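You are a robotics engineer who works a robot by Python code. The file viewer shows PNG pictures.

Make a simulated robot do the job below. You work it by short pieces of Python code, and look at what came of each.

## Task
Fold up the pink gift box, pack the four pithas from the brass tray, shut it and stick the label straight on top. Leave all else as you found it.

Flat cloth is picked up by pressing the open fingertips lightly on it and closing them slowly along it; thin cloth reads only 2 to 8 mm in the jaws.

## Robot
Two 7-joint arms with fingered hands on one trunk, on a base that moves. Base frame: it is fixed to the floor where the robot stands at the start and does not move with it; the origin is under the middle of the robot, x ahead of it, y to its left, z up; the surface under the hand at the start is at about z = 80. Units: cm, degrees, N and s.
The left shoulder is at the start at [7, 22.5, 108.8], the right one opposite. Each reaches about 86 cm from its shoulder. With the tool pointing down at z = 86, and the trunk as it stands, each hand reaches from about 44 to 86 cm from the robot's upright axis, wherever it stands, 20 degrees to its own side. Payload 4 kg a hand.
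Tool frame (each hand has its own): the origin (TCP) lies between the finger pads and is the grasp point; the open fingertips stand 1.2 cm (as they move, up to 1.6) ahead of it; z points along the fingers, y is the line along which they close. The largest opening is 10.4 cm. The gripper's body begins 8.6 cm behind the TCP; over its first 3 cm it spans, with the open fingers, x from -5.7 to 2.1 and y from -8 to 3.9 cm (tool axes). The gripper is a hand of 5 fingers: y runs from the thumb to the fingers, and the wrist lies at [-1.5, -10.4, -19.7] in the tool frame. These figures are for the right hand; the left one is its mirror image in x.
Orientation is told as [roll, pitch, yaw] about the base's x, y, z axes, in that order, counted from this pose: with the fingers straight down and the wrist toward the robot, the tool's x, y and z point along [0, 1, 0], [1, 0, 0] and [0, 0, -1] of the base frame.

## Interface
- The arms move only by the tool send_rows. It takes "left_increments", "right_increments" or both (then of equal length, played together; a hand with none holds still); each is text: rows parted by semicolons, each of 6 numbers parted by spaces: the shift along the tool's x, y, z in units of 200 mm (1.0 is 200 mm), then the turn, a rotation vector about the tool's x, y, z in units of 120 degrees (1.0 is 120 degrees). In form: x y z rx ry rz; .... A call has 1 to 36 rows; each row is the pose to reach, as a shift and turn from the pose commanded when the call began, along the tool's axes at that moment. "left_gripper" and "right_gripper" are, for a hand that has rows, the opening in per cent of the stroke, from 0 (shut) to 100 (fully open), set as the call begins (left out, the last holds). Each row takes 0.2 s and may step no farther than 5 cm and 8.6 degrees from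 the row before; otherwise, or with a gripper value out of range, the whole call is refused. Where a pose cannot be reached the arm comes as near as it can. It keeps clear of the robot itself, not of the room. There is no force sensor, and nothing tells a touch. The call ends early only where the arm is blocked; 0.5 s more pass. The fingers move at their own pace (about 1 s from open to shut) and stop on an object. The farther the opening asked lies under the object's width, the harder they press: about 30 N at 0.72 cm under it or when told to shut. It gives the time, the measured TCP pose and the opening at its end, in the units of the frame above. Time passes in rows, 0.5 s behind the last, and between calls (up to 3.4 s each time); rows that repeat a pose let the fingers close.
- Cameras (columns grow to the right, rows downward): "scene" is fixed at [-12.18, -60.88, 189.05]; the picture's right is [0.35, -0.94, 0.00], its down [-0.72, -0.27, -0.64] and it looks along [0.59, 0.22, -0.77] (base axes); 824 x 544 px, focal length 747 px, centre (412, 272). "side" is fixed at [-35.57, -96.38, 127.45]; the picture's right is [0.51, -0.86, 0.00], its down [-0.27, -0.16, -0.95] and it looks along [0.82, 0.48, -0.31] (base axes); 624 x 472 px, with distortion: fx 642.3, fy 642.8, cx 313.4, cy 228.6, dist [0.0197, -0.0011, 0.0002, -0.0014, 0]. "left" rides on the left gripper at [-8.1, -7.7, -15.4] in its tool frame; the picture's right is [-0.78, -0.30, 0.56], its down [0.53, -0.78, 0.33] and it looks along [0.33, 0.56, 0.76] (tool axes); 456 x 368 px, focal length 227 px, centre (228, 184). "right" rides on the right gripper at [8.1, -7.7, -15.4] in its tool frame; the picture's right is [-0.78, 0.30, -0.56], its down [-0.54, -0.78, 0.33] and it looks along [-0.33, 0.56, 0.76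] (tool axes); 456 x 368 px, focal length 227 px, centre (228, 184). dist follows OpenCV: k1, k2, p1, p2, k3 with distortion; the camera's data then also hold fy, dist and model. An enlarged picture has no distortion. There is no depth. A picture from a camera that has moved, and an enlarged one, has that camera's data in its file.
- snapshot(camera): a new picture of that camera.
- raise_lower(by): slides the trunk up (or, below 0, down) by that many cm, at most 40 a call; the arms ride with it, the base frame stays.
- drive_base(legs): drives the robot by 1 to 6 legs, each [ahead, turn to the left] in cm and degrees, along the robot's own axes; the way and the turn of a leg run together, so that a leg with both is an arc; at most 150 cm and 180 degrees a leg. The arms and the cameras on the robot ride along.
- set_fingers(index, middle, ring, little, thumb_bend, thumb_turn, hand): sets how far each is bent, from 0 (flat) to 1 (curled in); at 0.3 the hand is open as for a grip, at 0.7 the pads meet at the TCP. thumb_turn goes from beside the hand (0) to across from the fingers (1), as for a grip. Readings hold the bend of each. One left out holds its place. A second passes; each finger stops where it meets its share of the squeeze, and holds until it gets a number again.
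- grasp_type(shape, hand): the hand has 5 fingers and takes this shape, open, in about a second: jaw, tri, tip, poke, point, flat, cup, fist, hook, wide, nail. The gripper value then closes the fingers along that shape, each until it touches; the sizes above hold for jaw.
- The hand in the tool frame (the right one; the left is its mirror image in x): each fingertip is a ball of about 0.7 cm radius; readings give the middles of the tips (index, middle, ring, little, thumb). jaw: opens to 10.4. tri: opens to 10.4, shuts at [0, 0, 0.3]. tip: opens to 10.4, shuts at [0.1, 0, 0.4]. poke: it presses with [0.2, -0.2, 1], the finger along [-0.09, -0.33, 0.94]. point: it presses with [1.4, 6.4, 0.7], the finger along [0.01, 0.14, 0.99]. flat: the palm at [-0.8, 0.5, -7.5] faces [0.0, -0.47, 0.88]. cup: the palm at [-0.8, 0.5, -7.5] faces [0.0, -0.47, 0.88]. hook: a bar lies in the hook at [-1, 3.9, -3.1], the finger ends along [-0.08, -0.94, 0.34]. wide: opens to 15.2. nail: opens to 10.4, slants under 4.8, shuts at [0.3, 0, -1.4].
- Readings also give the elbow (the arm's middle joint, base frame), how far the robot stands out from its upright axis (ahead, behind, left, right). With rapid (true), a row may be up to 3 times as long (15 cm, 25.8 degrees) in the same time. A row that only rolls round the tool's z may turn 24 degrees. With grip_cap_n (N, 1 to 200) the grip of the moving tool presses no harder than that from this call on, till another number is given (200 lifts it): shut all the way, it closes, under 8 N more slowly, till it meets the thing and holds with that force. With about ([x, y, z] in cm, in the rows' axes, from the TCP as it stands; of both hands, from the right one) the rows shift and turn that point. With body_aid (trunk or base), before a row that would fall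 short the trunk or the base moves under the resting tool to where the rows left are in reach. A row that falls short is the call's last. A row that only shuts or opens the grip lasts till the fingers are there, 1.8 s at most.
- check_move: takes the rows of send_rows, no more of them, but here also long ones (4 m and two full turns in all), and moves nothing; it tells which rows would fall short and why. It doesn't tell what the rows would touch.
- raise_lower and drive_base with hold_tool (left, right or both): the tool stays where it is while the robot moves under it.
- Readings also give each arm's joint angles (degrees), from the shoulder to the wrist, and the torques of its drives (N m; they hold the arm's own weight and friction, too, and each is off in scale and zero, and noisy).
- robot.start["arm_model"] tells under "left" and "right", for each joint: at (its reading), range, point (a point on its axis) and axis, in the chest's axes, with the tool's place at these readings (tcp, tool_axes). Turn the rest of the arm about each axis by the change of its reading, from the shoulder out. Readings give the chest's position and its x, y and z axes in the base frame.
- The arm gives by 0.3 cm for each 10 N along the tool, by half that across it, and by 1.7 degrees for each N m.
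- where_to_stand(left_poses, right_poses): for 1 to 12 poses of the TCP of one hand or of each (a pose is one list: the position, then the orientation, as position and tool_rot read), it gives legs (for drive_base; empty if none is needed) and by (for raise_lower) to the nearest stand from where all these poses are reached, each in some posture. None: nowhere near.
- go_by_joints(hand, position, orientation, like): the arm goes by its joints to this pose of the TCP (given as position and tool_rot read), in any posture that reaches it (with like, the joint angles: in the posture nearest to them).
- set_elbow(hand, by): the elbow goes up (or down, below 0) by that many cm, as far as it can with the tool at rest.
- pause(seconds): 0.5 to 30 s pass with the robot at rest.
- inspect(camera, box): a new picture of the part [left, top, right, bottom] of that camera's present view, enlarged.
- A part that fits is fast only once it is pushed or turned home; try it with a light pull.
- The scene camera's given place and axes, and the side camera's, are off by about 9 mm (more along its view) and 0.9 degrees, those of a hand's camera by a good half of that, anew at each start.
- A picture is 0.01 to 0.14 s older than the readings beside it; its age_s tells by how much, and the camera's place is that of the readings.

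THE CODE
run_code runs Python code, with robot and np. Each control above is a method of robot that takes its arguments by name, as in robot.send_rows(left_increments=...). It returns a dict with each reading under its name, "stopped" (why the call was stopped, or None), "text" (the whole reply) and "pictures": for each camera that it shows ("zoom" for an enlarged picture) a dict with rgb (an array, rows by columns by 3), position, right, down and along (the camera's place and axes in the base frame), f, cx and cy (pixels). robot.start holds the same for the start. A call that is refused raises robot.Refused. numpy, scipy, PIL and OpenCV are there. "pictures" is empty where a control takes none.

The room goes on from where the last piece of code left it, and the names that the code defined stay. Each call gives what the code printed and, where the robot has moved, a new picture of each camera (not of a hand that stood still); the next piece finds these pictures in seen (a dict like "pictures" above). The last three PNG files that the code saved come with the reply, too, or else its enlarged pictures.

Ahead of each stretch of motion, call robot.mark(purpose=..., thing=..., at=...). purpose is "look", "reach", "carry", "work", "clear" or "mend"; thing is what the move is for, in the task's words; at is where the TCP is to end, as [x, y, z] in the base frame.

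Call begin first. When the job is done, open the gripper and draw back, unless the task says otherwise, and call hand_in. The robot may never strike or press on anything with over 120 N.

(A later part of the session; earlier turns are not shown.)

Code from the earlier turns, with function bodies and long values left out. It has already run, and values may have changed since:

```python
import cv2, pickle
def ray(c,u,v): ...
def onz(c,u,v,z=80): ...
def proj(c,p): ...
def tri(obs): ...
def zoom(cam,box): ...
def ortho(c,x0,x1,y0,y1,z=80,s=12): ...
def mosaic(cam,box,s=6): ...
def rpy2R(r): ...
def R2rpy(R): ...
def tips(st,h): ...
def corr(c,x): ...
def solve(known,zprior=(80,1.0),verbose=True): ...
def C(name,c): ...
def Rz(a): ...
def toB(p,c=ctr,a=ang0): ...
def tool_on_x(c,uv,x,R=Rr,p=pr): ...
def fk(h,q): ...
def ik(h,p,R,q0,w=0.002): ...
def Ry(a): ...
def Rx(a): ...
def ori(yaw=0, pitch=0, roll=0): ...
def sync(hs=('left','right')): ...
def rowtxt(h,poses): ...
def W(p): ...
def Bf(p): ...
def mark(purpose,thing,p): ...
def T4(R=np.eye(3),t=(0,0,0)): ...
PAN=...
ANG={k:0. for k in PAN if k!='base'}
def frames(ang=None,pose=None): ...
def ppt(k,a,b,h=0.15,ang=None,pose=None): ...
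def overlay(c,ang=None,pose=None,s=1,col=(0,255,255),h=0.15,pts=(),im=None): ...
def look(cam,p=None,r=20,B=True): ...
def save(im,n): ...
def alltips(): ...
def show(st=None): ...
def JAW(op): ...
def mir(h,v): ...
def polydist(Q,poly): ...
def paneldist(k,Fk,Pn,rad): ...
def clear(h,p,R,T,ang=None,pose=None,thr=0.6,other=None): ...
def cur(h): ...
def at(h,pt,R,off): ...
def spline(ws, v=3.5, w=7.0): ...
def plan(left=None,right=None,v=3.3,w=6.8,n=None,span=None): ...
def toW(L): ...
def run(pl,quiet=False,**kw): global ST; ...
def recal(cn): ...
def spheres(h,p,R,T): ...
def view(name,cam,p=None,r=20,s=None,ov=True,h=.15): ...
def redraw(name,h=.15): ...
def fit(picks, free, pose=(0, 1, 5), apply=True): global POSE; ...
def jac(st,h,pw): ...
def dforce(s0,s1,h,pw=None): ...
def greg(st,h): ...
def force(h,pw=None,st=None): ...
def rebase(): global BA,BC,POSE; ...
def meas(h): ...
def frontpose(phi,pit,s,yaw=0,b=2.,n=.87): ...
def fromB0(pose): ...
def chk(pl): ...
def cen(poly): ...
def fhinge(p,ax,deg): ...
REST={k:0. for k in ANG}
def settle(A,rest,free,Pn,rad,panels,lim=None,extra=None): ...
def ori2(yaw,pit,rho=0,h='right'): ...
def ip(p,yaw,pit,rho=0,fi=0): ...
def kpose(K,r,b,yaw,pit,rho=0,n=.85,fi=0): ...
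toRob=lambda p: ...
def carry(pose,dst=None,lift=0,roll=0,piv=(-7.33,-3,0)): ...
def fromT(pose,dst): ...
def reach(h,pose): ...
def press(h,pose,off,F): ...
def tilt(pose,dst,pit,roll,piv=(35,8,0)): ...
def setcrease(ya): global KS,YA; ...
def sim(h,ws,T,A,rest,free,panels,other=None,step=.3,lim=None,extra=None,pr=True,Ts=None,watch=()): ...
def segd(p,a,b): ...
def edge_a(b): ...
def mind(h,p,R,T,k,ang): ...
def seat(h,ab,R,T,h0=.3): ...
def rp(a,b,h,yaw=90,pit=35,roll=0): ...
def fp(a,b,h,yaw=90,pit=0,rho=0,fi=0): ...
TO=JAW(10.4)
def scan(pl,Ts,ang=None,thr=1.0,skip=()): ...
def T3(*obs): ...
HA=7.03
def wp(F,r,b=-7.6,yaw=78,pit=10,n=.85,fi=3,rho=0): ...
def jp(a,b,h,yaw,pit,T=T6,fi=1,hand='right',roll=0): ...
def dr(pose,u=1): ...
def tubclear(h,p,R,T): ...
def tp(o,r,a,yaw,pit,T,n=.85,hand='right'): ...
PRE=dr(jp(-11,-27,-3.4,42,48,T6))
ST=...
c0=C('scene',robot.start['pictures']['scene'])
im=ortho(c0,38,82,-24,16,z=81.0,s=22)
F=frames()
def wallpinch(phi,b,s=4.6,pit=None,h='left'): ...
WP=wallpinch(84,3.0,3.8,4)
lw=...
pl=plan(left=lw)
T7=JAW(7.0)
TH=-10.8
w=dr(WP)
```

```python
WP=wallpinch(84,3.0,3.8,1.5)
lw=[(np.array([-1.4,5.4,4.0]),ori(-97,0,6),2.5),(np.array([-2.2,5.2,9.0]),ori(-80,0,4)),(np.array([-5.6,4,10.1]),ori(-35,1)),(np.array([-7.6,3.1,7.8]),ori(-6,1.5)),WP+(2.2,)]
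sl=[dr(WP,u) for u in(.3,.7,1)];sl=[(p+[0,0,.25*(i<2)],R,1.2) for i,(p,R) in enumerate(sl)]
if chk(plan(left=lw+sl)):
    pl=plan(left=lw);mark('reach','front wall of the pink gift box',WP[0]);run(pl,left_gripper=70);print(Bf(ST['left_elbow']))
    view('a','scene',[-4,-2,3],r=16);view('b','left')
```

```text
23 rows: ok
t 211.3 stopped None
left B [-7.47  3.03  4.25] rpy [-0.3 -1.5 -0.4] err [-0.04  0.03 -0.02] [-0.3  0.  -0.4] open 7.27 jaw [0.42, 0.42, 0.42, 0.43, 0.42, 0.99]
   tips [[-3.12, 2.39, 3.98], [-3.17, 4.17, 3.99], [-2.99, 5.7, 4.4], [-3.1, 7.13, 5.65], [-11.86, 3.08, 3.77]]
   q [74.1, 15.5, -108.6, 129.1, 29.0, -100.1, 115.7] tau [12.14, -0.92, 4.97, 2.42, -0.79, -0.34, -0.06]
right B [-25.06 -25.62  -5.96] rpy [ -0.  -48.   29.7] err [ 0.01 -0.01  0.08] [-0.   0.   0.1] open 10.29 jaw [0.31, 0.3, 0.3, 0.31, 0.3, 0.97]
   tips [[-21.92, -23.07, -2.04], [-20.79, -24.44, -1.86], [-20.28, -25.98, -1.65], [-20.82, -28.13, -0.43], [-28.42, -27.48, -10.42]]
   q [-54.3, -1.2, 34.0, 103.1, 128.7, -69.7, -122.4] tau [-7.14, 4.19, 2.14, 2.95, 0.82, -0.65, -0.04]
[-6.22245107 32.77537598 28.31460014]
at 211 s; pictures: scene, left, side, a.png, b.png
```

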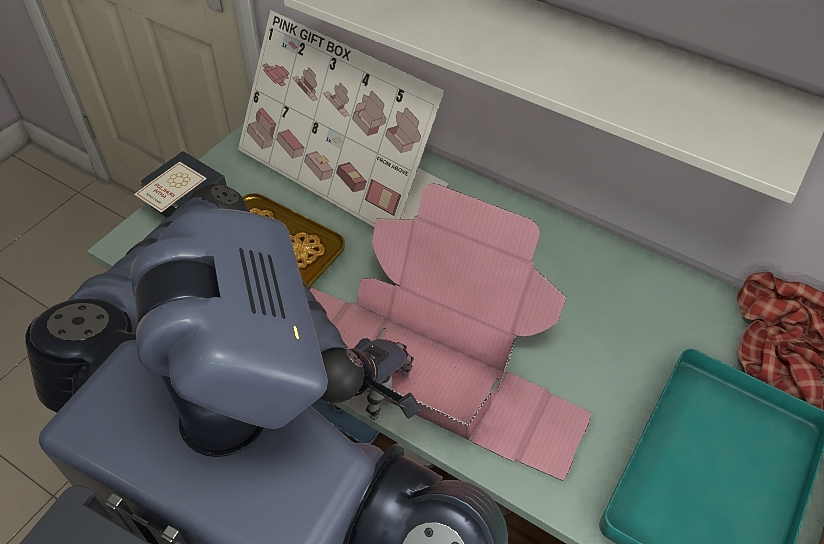

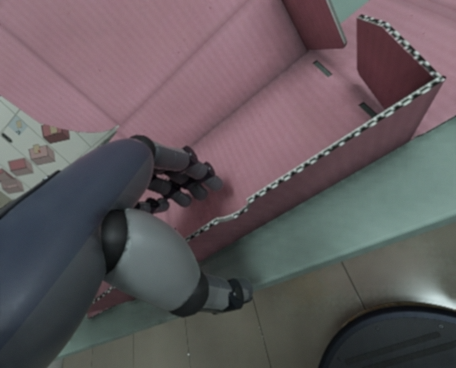

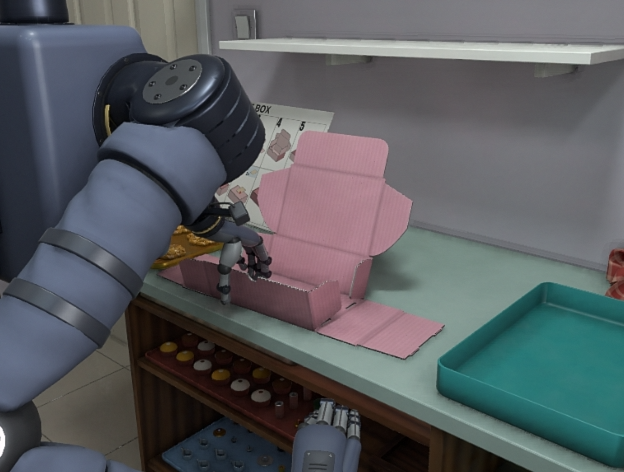

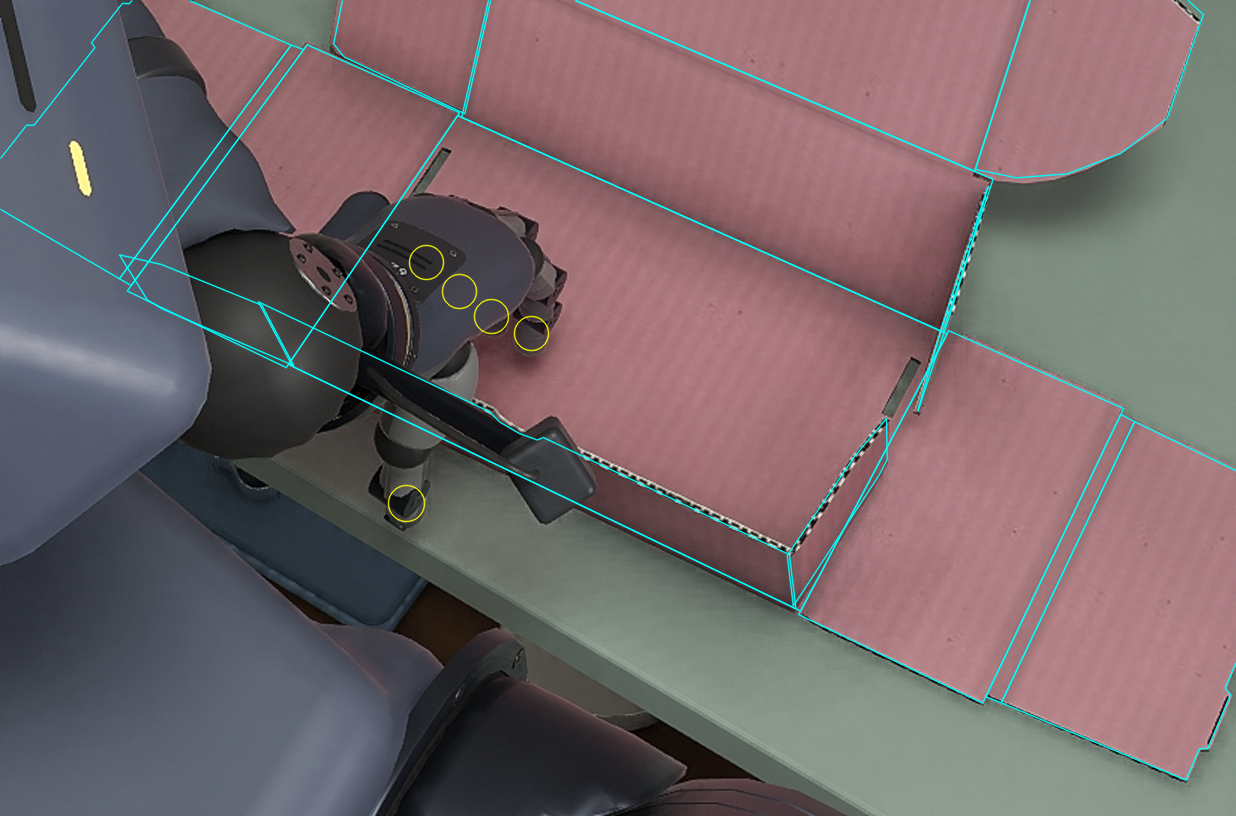

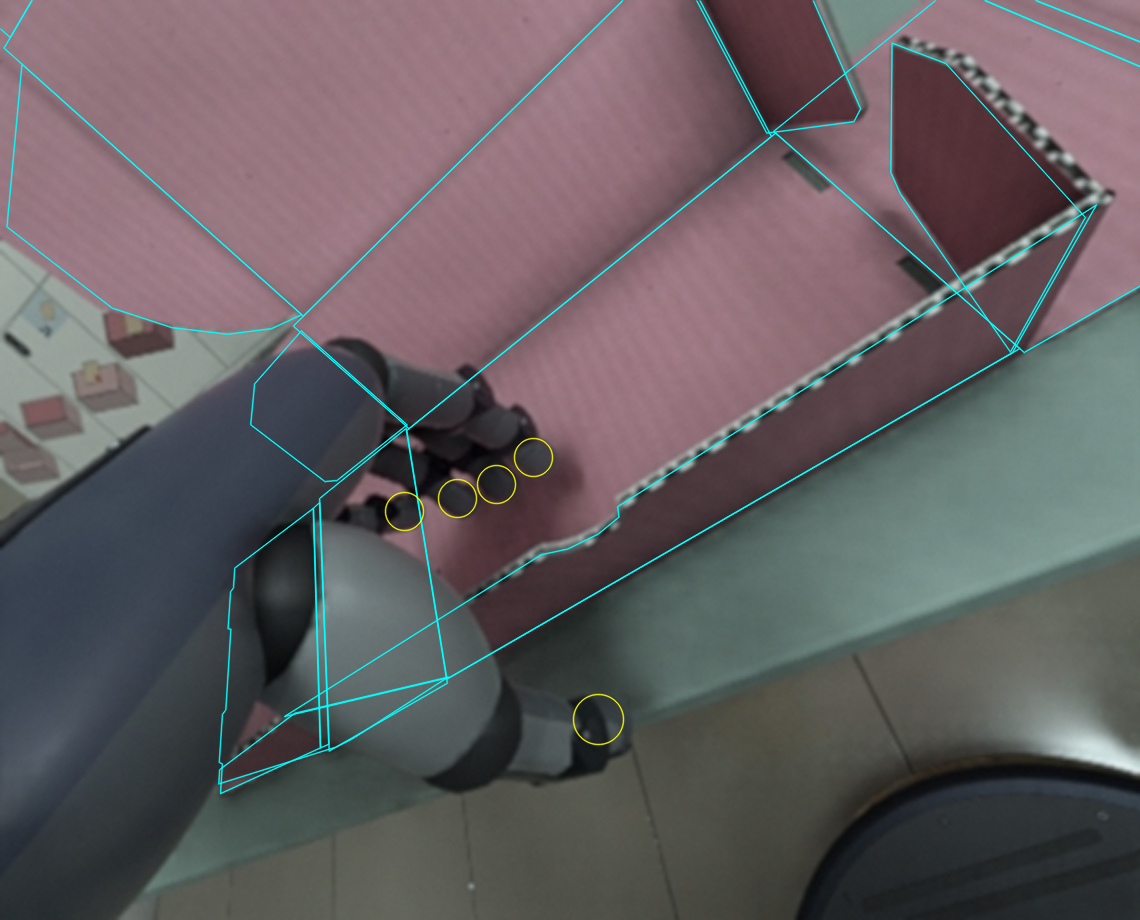

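```python
mark('carry','pink gift box',sl[-1][0])
run({'left':[cur('left')]},left_gripper=0,grip_cap_n=25)
pl=plan(left=sl);run(pl)
o=dr((np.zeros(3),np.eye(3)))[0];POSE=np.array([*o,0,0,TH]);ANG['F']=84
view('a','scene',[-5,-8,3],r=18);view('b','left');view('c','side',[-8,-10,3],r=18)
```

```text
t 214.6 stopped None
left B [-7.45  3.04  4.29] rpy [-0.2 -1.6 -0.4] err [-0.02  0.04  0.02] [-0.2 -0.1 -0.4] open 0.0 jaw [0.7, 0.71, 0.71, 0.45, 0.67, 1.0]
   tips [[-7.39, 2.47, 3.92], [-7.24, 4.01, 3.83], [-7.15, 5.81, 4.21], [-3.32, 7.3, 5.55], [-8.54, 3.02, 3.95]]
   q [74.1, 15.6, -108.6, 129.1, 29.0, -100.0, 115.6] tau [11.86, -1.56, 4.49, 2.16, -0.67, -0.41, -0.02]
right B [-25.05 -25.63  -5.95] rpy [ -0.  -48.   29.7] err [ 0.02 -0.02  0.09] [-0.   0.   0.1] open 10.29 jaw [0.31, 0.3, 0.3, 0.31, 0.3, 0.97]
   tips [[-21.91, -23.07, -2.03], [-20.78, -24.45, -1.85], [-20.27, -25.99, -1.64], [-20.81, -28.13, -0.42], [-28.41, -27.49, -10.41]]
   q [-54.4, -1.2, 34.0, 103.1, 128.7, -69.7, -122.4] tau [-7.04, 3.68, 2.19, 2.8, 0.8, -0.64, -0.14]
t 216.6 stopped None
left B [-12.57   4.86   4.29] rpy [ -0.2  -1.6 -10.9] err [0.04 0.03 0.02] [-0.2 -0.1 -0.1] open 0.0 jaw [0.71, 0.71, 0.72, 0.45, 0.67, 1.0]
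   tips [[-12.49, 4.35, 3.89], [-12.12, 5.9, 3.96], [-12.05, 7.63, 4.25], [-7.72, 8.35, 5.62], [-13.54, 5.03, 4.12]]
   q [74.7, 18.1, -115.0, 139.6, 22.7, -99.4, 114.3] tau [11.22, -1.0, 4.2, 2.57, -0.5, -0.62, -0.09]
right B [-25.06 -25.63  -5.95] rpy [ -0.  -48.   29.7] err [ 0.01 -0.02  0.09] [-0.   0.   0.1] open 10.29 jaw [0.31, 0.3, 0.3, 0.31, 0.3, 0.97]
   tips [[-21.92, -23.08, -2.03], [-20.79, -24.45, -1.85], [-20.28, -25.99, -1.64], [-20.82, -28.14, -0.42], [-28.42, -27.49, -10.41]]
   q [-54.6, -1.2, 34.1, 103.5, 128.7, -69.6, -122.2] tau [-6.54, 3.02, 2.18, 2.9, 0.81, -0.65, -0.13]
at 217 s; pictures: scene, left, side, a.png, b.png, c.png
```

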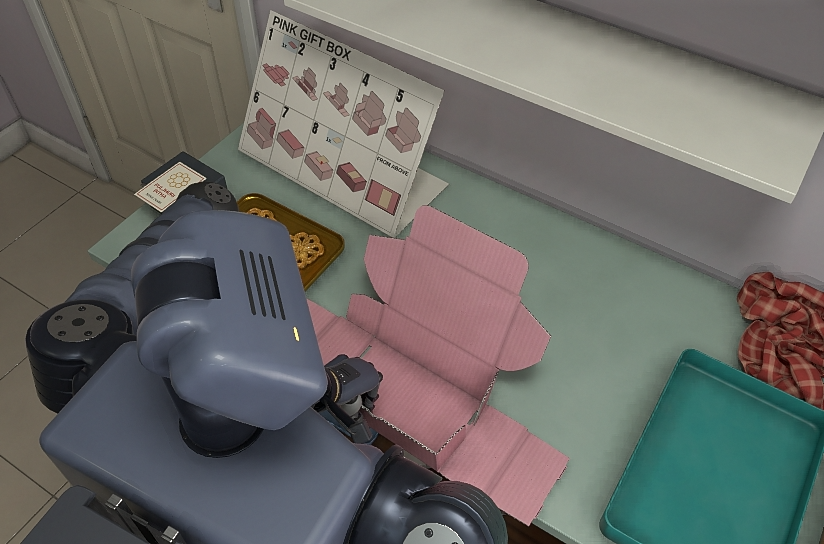

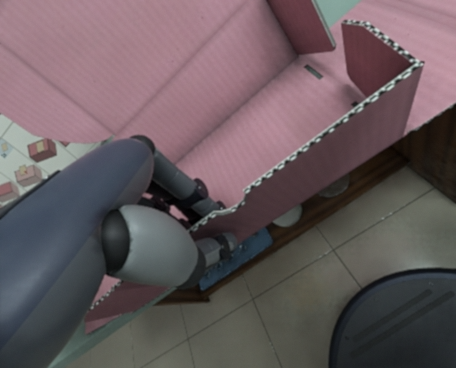

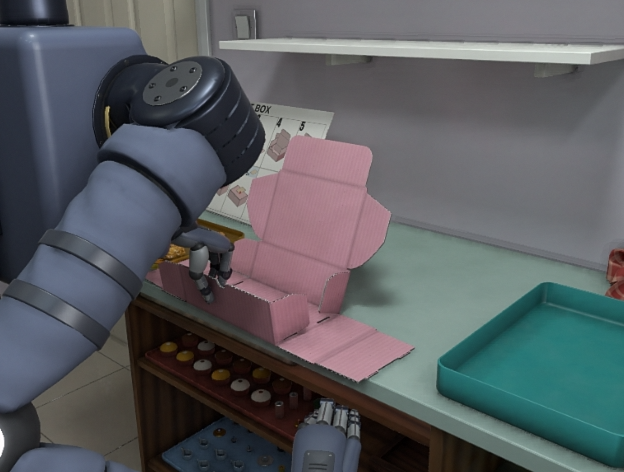

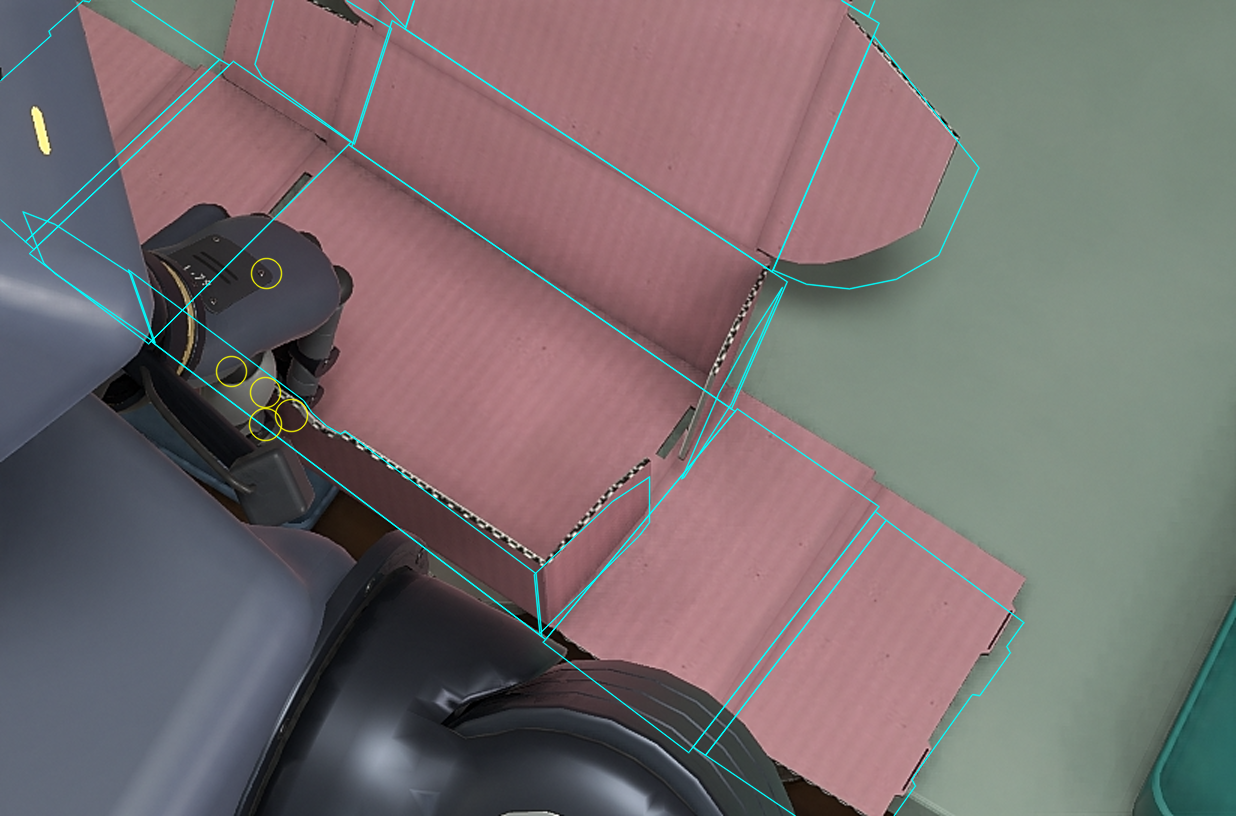

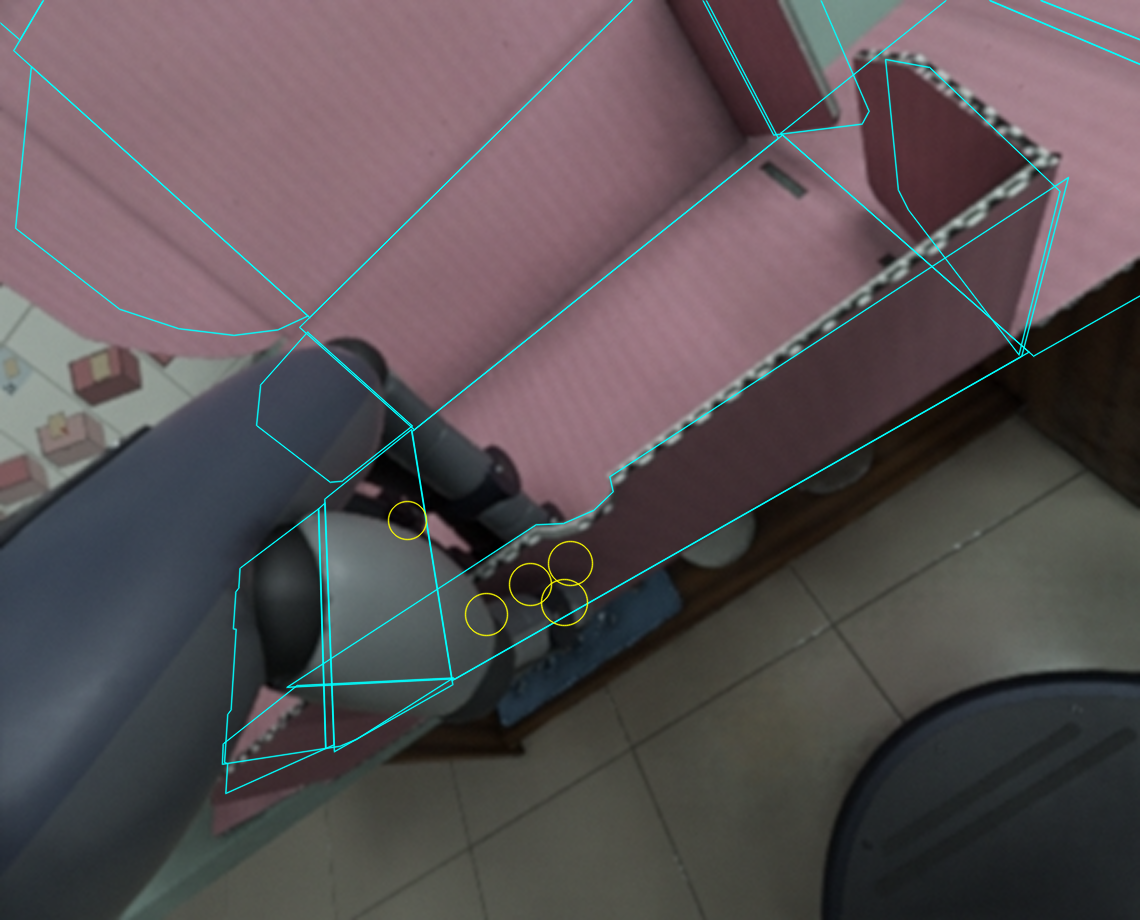

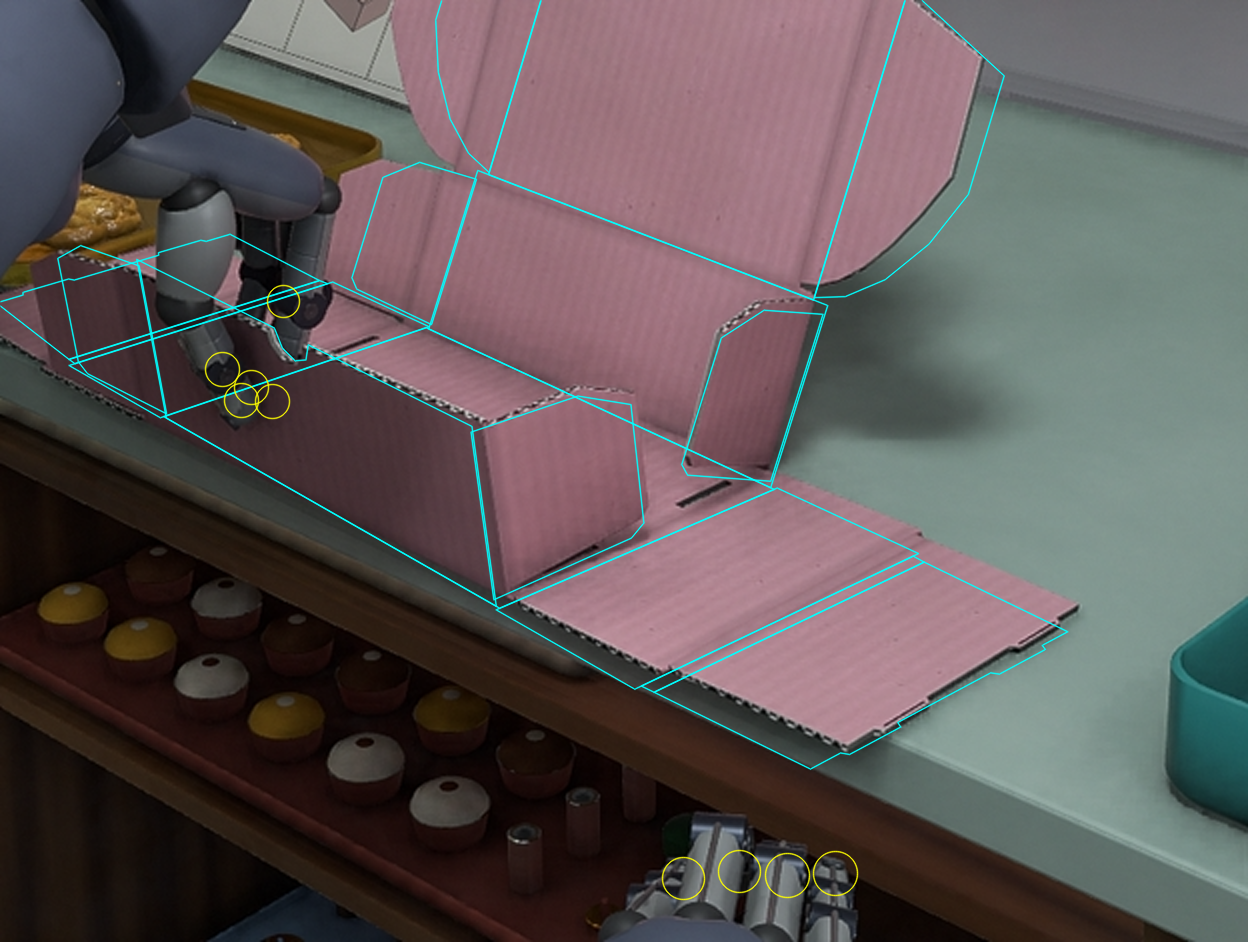

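```python
fit([('a','iR',(6.5,-27.03),(1025,578)),('c','iR',(6.5,-27.03),(1079,606)),('c','iR',(-6.5,-27.03),(846,745)),('a','oR',(7.2,-19.17),(875,470)),('a','F',(-14.57,-11.3,.15),(544,563)),('c','F',(-14.57,-11.3,.15),(489,422)),('a','eFR',(-12.78,-17.97,.15),(648,460)),('a','lid',(14.7,-10.5),(757,248)),('a','wR',(25.43,-17),(958,136)),('a','eKR',(7.67,-17.97,.15),(682,458)),('a','base',(5.25,10.9),(307,173)),('a','base',(5.25,-10.9),(691,408)),('a','oL',(7.2,19.17),(200,68))],['F','eFR','K','eKR','iR'])
rebase();print([(b,round(edge_a(b),2)) for b in(-27,-23,-11,0,11)]);show()
```

```text
pose [-5.83  1.03  0.    0.    0.   -6.82] {'F': 82.9, 'eFR': 82.9, 'K': 65.9, 'eKR': 79.1, 'iR': -0.1} res [0.01 0.08 0.06 0.05 0.04 0.14 0.11 0.1  0.09 0.04 0.14 0.13 0.04]
box [ 44.43 -38.53  79.79] -13.72
[(-27, np.float64(-5.06)), (-23, np.float64(-5.21)), (-11, np.float64(-5.65)), (0, np.float64(-6.06)), (11, np.float64(-6.47))]
t 216.6 stopped None
left B [-7.15  3.    4.29] rpy [-0.2 -1.6 -4.1] err [0.04 0.03 0.02] [-0.2 -0.1 -0.1] open 0.0 jaw [0.71, 0.71, 0.72, 0.45, 0.67, 1.0]
   tips [[-7.01, 2.5, 3.89], [-6.83, 4.08, 3.96], [-6.97, 5.82, 4.25], [-2.75, 7.05, 5.62], [-8.13, 3.05, 4.12]]
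   q [74.7, 18.1, -115.0, 139.6, 22.7, -99.4, 114.3] tau [11.22, -1.0, 4.2, 2.57, -0.5, -0.62, -0.09]
right B [-15.93 -28.75  -5.95] rpy [  0.  -48.   36.5] err [ 0.01 -0.02  0.09] [-0.   0.   0.1] open 10.29 jaw [0.31, 0.3, 0.3, 0.31, 0.3, 0.97]
   tips [[-13.11, -25.85, -2.03], [-11.83, -27.07, -1.85], [-11.14, -28.54, -1.64], [-11.42, -30.74, -0.42], [-19.05, -31.0, -10.41]]
   q [-54.6, -1.2, 34.1, 103.5, 128.7, -69.6, -122.2] tau [-6.54, 3.02, 2.18, 2.9, 0.81, -0.65, -0.13]
at 217 s; pictures: none, as the robot has not moved
```

```python
p,R=cur('left');pl=plan(left=[(p+[-.8,-.4,0.05],Rz(-5)@R,.5)])
if chk(pl):
    mark('carry','pink gift box',pl['left'][-1][0]);run(pl)
    POSE=np.array([-1,-.8,0,0,0,-3.5]);view('a','scene',[0,-8,3],r=18);view('c','side',[-2,-10,3],r=18)
```

```text
3 rows: ok
t 217.6 stopped None
left B [-7.9   2.55  4.43] rpy [ 0.1 -1.5 -9. ] err [ 0.08 -0.02  0.11] [ 0.1 -0.  -0. ] open 0.0 jaw [0.7, 0.71, 0.72, 0.45, 0.67, 1.0]
   tips [[-7.67, 1.77, 4.06], [-7.68, 3.5, 4.12], [-7.63, 5.36, 4.42], [-3.17, 6.2, 5.78], [-8.86, 2.62, 4.25]]
   q [75.5, 18.2, -116.2, 140.9, 21.4, -97.1, 111.5] tau [10.15, -1.47, 4.06, 2.97, -0.72, -0.34, -0.05]
right B [-15.92 -28.74  -5.95] rpy [  0.  -48.   36.5] err [ 0.02 -0.01  0.09] [-0.   0.   0.1] open 10.29 jaw [0.31, 0.3, 0.3, 0.31, 0.3, 0.97]
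   tips [[-13.11, -25.83, -2.03], [-11.82, -27.06, -1.85], [-11.13, -28.53, -1.64], [-11.41, -30.73, -0.42], [-19.04, -30.99, -10.41]]
   q [-54.6, -1.2, 34.1, 103.5, 128.7, -69.6, -122.2] tau [-7.12, 3.69, 2.25, 2.84, 0.83, -0.63, -0.12]
at 218 s; pictures: scene, left, side, a.png, c.png
```

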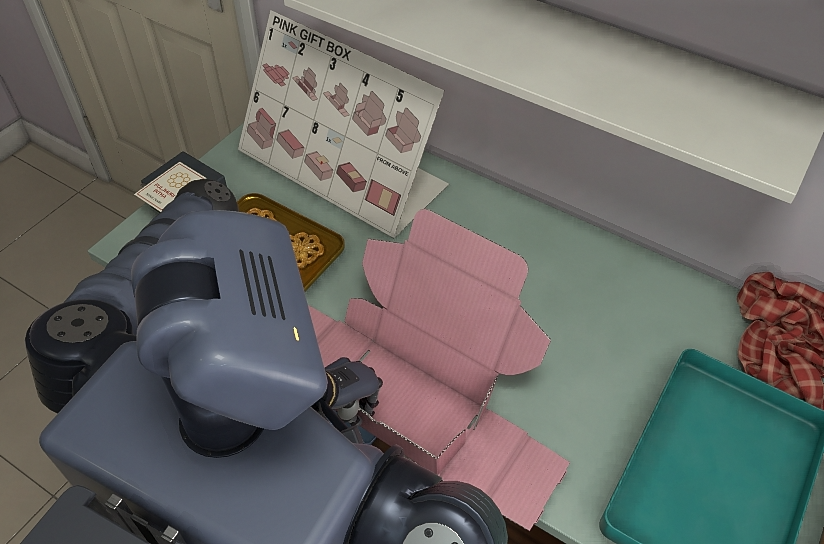

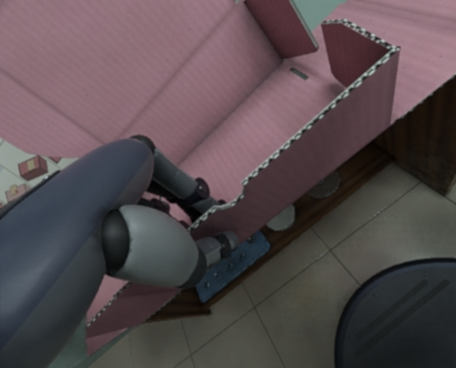

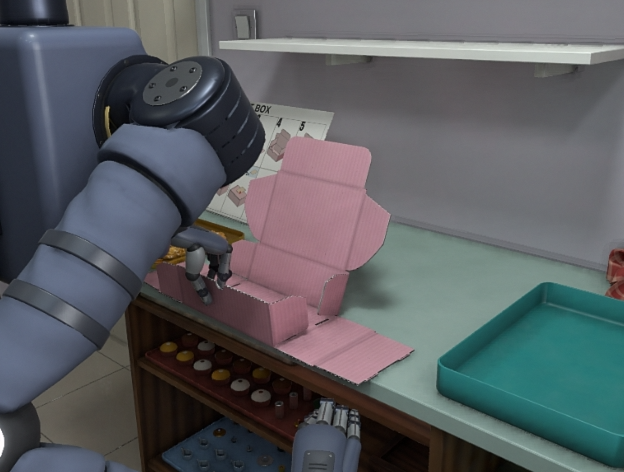

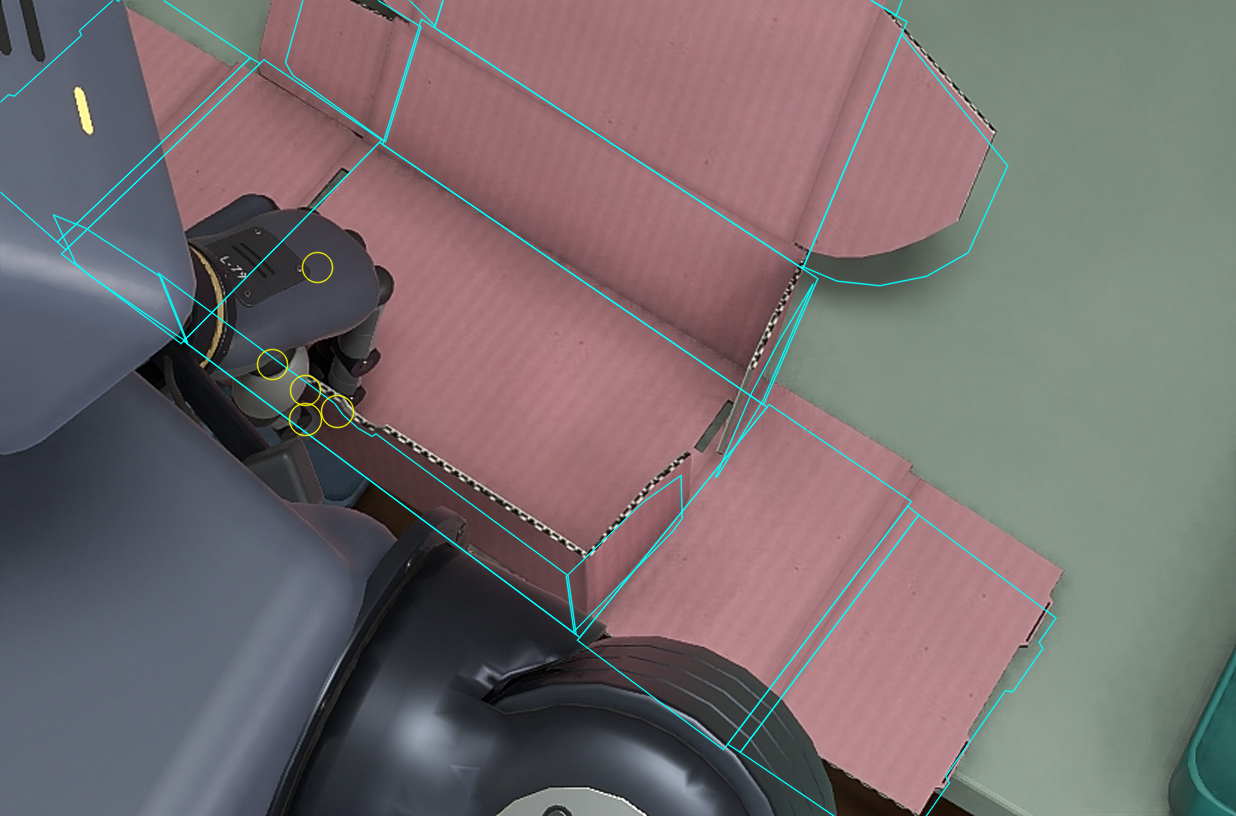

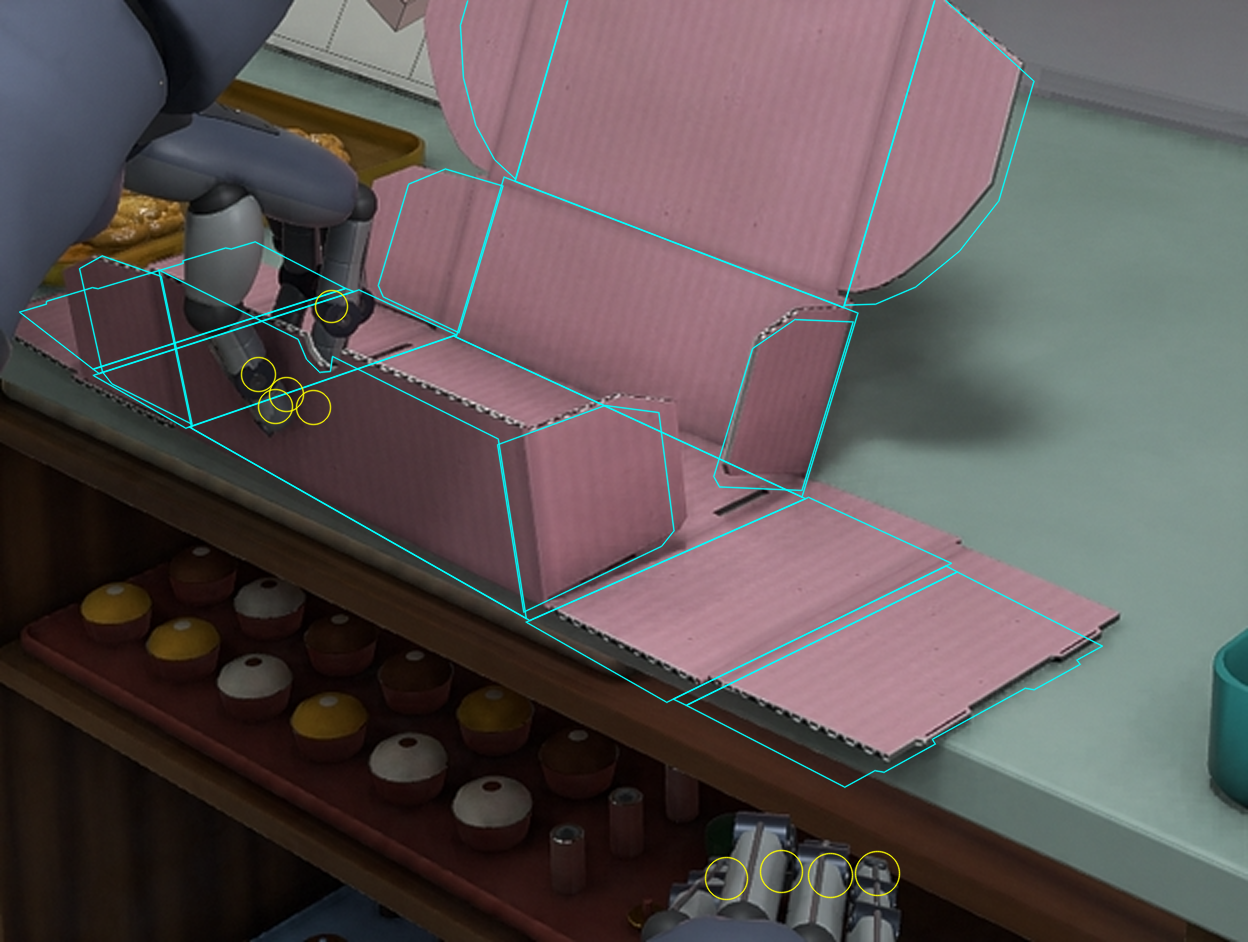

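```python
p,R=cur('left');pl=plan(left=[(p+[-1.6,0,-0.1],ori(-6,-4),.7)])
if chk(pl):
    mark('carry','pink gift box',pl['left'][-1][0]);run(pl)
    POSE=np.array([-2.3,-.3,0,0,0,1.5]);view('a','scene',[0,-8,3],r=18);view('c','side',[-2,-10,3],r=18)
```

```text
4 rows: ok
t 218.9 stopped None
left B [-9.53  2.58  4.27] rpy [-0.1  3.8 -6. ] err [0.06 0.01 0.05] [-0.1 -0.2  0. ] open 0.0 jaw [0.7, 0.71, 0.72, 0.45, 0.67, 1.0]
   tips [[-9.29, 1.81, 3.87], [-9.39, 3.54, 3.95], [-9.41, 5.38, 4.28], [-4.88, 6.46, 5.22], [-10.5, 2.6, 4.18]]
   q [74.6, 17.6, -113.2, 141.0, 28.6, -98.3, 113.2] tau [10.33, -1.3, 3.82, 2.71, -0.59, -0.26, -0.05]
right B [-15.93 -28.76  -5.96] rpy [  0.  -48.   36.5] err [ 0.01 -0.03  0.08] [-0.   0.   0.1] open 10.29 jaw [0.31, 0.3, 0.3, 0.31, 0.3, 0.97]
   tips [[-13.11, -25.86, -2.04], [-11.83, -27.08, -1.86], [-11.14, -28.55, -1.65], [-11.42, -30.75, -0.43], [-19.05, -31.01, -10.42]]
   q [-54.6, -1.2, 34.1, 103.6, 128.7, -69.5, -122.1] tau [-6.73, 3.13, 2.34, 2.61, 0.83, -0.69, -0.14]
at 219 s; pictures: scene, left, side, a.png, c.png
```

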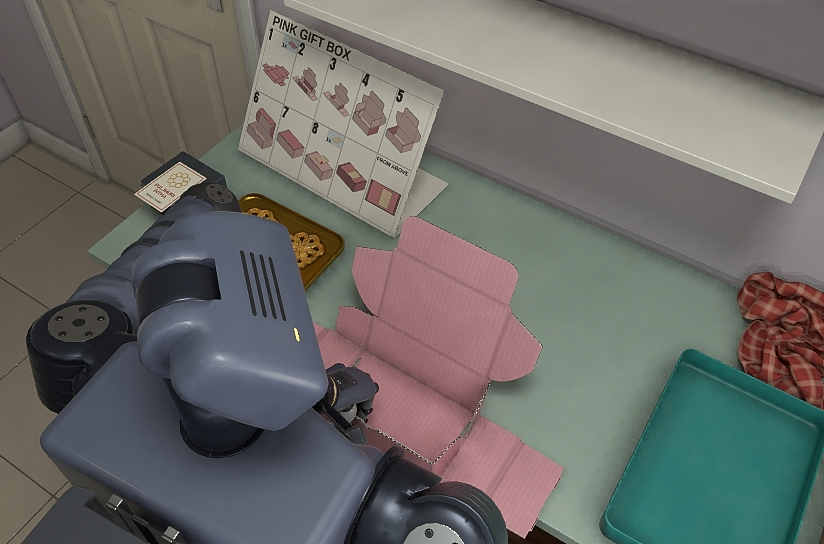

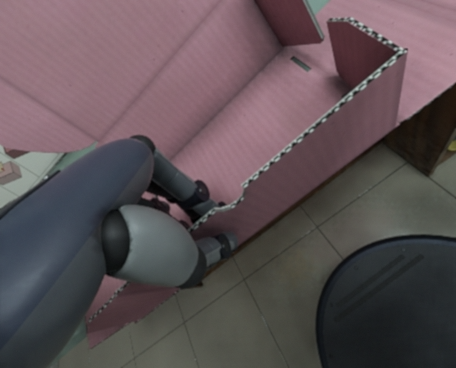

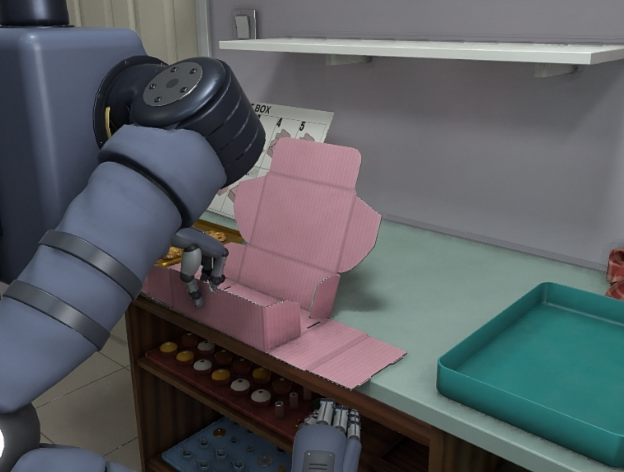

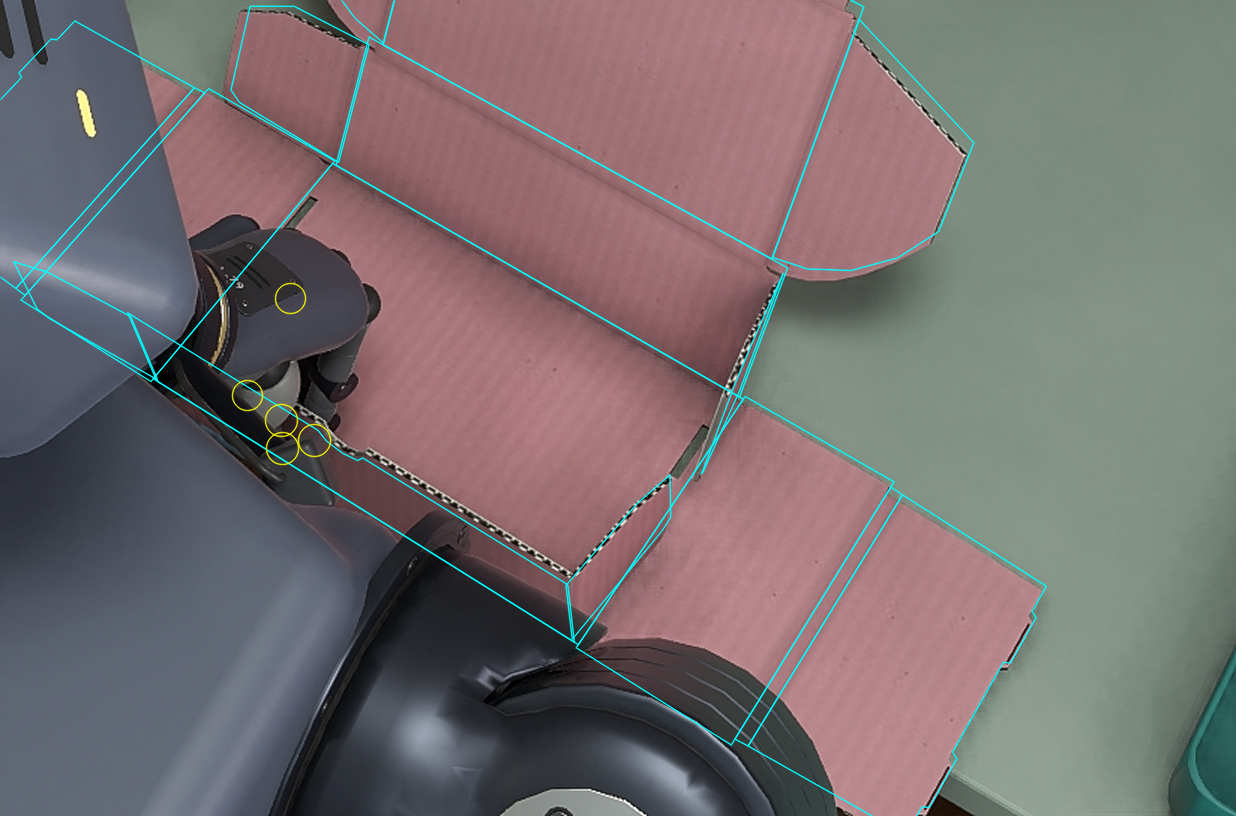

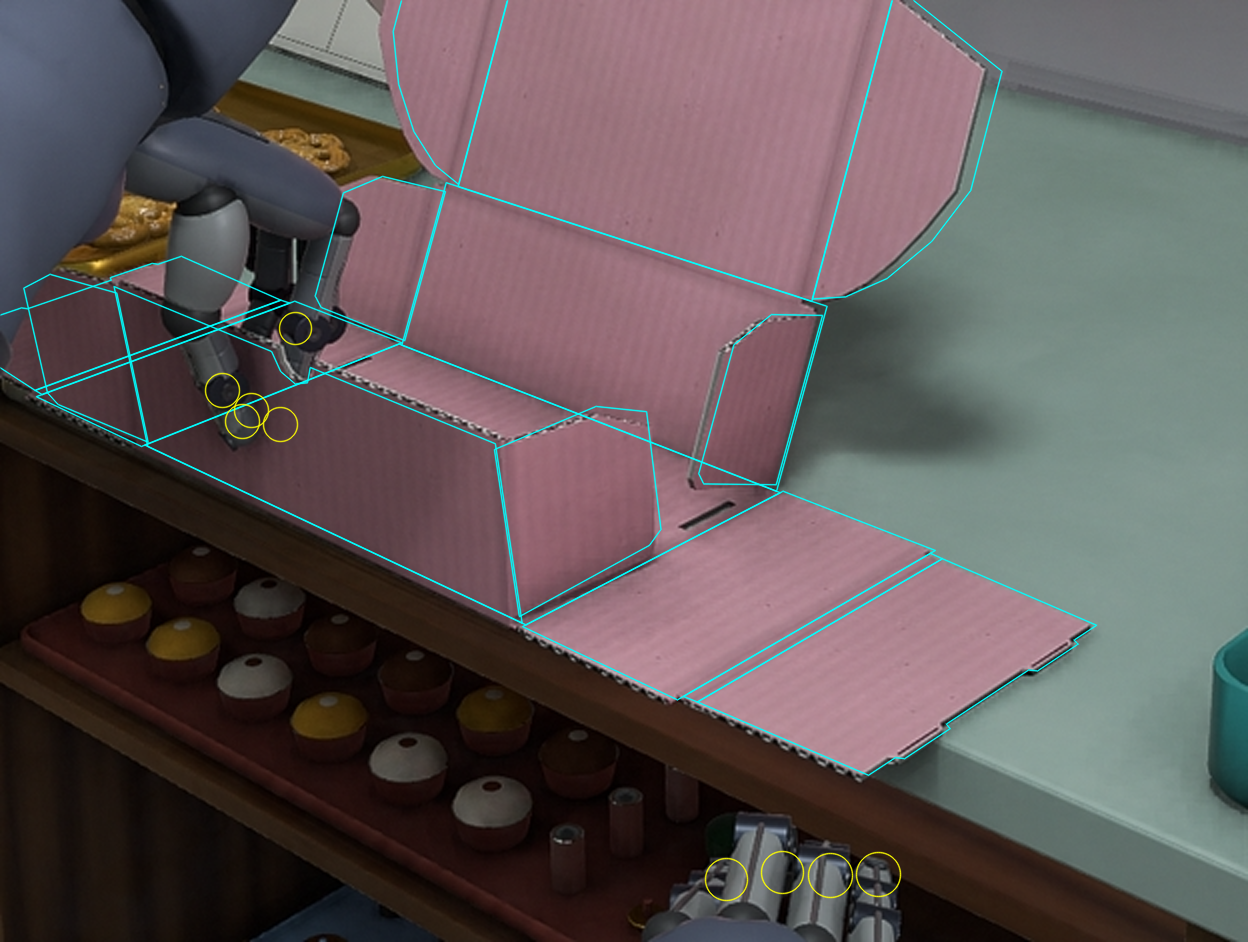

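```python
fit([('a','iR',(6.5,-27.03),(1043,589)),('c','iR',(6.5,-27.03),(1091,624)),('c','iR',(-6.5,-27.03),(862,772)),('a','oR',(7.2,-19.17),(889,485)),('a','F',(-14.57,-11.3,.15),(572,576)),('c','F',(-14.57,-11.3,.15),(506,441)),('a','eFR',(-12.78,-17.97,.15),(670,478)),('a','lid',(14.7,-10.5),(768,267)),('a','wR',(25.43,-17),(965,154)),('a','eKR',(7.67,-17.97,.15),(697,478)),('a','base',(5.25,10.9),(314,198)),('a','base',(5.25,-10.9),(706,427)),('c','F',(-14.57,11.3,.15),(117,279))],['F','eFR','K','eKR','iR'])
rebase();print([(b,round(edge_a(b),2)) for b in(-27,-23,-11,0,11,24)]);show();REST.update({k:ANG[k] for k in('eFR','K','eKR','iR')});REST['F']=82.7
T70=np.array([[.6,4.35,.45],[-1.1,4.3,.45],[-2.7,4.45,.0],[-4.15,4.35,-1.3],[0,-4.4,.55]])
for pit in (0,-4,-8):
  for a in(-4,-3.6,-3.2,-2.8):
    R=ori(0,pit);p=seat('left',(a,3.5),R,T70);print(pit,a,p.round(2),[round(mind('left',p,R,T70,['F'],{'F':f}),2) for f in(83,88)],(mir('left',[1,1,1])*T70@R.T+p)[[1,4]].round(1).tolist())
```

```text
pose [-2.69 -0.27  0.    0.    0.    1.63] {'F': 88.4, 'eFR': 83.0, 'K': 66.4, 'eKR': 79.2, 'iR': 0.4} res [0.01 0.05 0.04 0.04 0.03 0.15 0.08 0.16 0.12 0.13 0.08 0.08 0.2 ]
box [ 41.76 -38.16  79.79] -12.08
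[(-27, np.float64(-3.13)), (-23, np.float64(-3.16)), (-11, np.float64(-3.26)), (0, np.float64(-3.36)), (11, np.float64(-3.45)), (24, np.float64(-3.56))]
t 218.9 stopped None
left B [-6.75  3.04  4.27] rpy [-0.1  3.8 -7.6] err [0.06 0.01 0.05] [-0.1 -0.2  0. ] open 0.0 jaw [0.7, 0.71, 0.72, 0.45, 0.67, 1.0]
   tips [[-6.54, 2.27, 3.87], [-6.59, 4.0, 3.95], [-6.56, 5.84, 4.28], [-2.0, 6.79, 5.22], [-7.72, 3.09, 4.18]]
   q [74.6, 17.6, -113.2, 141.0, 28.6, -98.3, 113.2] tau [10.33, -1.3, 3.82, 2.71, -0.59, -0.26, -0.05]
right B [-14.05 -28.1   -5.96] rpy [  0.  -48.   34.9] err [ 0.01 -0.03  0.08] [-0.   0.   0.1] open 10.29 jaw [0.31, 0.3, 0.3, 0.31, 0.3, 0.97]
   tips [[-11.15, -25.28, -2.04], [-9.9, -26.54, -1.86], [-9.25, -28.03, -1.65], [-9.59, -30.22, -0.43], [-17.23, -30.26, -10.42]]
   q [-54.6, -1.2, 34.1, 103.6, 128.7, -69.5, -122.1] tau [-6.73, 3.13, 2.34, 2.61, 0.83, -0.69, -0.14]
0 -4 [-4.    3.5   1.55] [np.float64(-1.24), np.float64(-0.6)] [[0.3, 4.6, 1.1], [-8.4, 3.5, 1.0]]
0 -3.6 [-3.6   3.5   1.55] [np.float64(-1.15), np.float64(-1.0)] [[0.7, 4.6, 1.1], [-8.0, 3.5, 1.0]]
0 -3.2 [-3.2   3.5   1.55] [np.float64(-1.03), np.float64(-1.24)] [[1.1, 4.6, 1.1], [-7.6, 3.5, 1.0]]
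0 -2.8 [-2.8   3.5   1.55] [np.float64(-0.85), np.float64(-1.15)] [[1.5, 4.6, 1.1], [-7.2, 3.5, 1.0]]
-4 -4 [-4.    3.5   1.75] [np.float64(-1.15), np.float64(-0.86)] [[0.3, 4.6, 1.0], [-8.4, 3.5, 1.5]]
-4 -3.6 [-3.6   3.5   1.75] [np.float64(-1.02), np.float64(-0.99)] [[0.7, 4.6, 1.0], [-8.0, 3.5, 1.5]]
-4 -3.2 [-3.2   3.5   1.75] [np.float64(-0.85), np.float64(-1.15)] [[1.1, 4.6, 1.0], [-7.6, 3.5, 1.5]]
-4 -2.8 [-2.8   3.5   1.75] [np.float64(-0.85), np.float64(-0.85)] [[1.5, 4.6, 1.0], [-7.2, 3.5, 1.5]]
-8 -4 [-4.    3.5   2.05] [np.float64(-0.98), np.float64(-0.97)] [[0.2, 4.6, 1.0], [-8.4, 3.5, 2.1]]
-8 -3.6 [-3.6   3.5   2.05] [np.float64(-0.85), np.float64(-1.15)] [[0.6, 4.6, 1.0], [-8.0, 3.5, 2.1]]
-8 -3.2 [-3.2   3.5   2.05] [np.float64(-0.85), np.float64(-0.85)] [[1.0, 4.6, 1.0], [-7.6, 3.5, 2.1]]
-8 -2.8 [-2.8   3.5   2.05] [np.float64(-0.85), np.float64(-0.85)] [[1.4, 4.6, 1.0], [-7.2, 3.5, 2.1]]
at 219 s; pictures: none, as the robot has not moved
```

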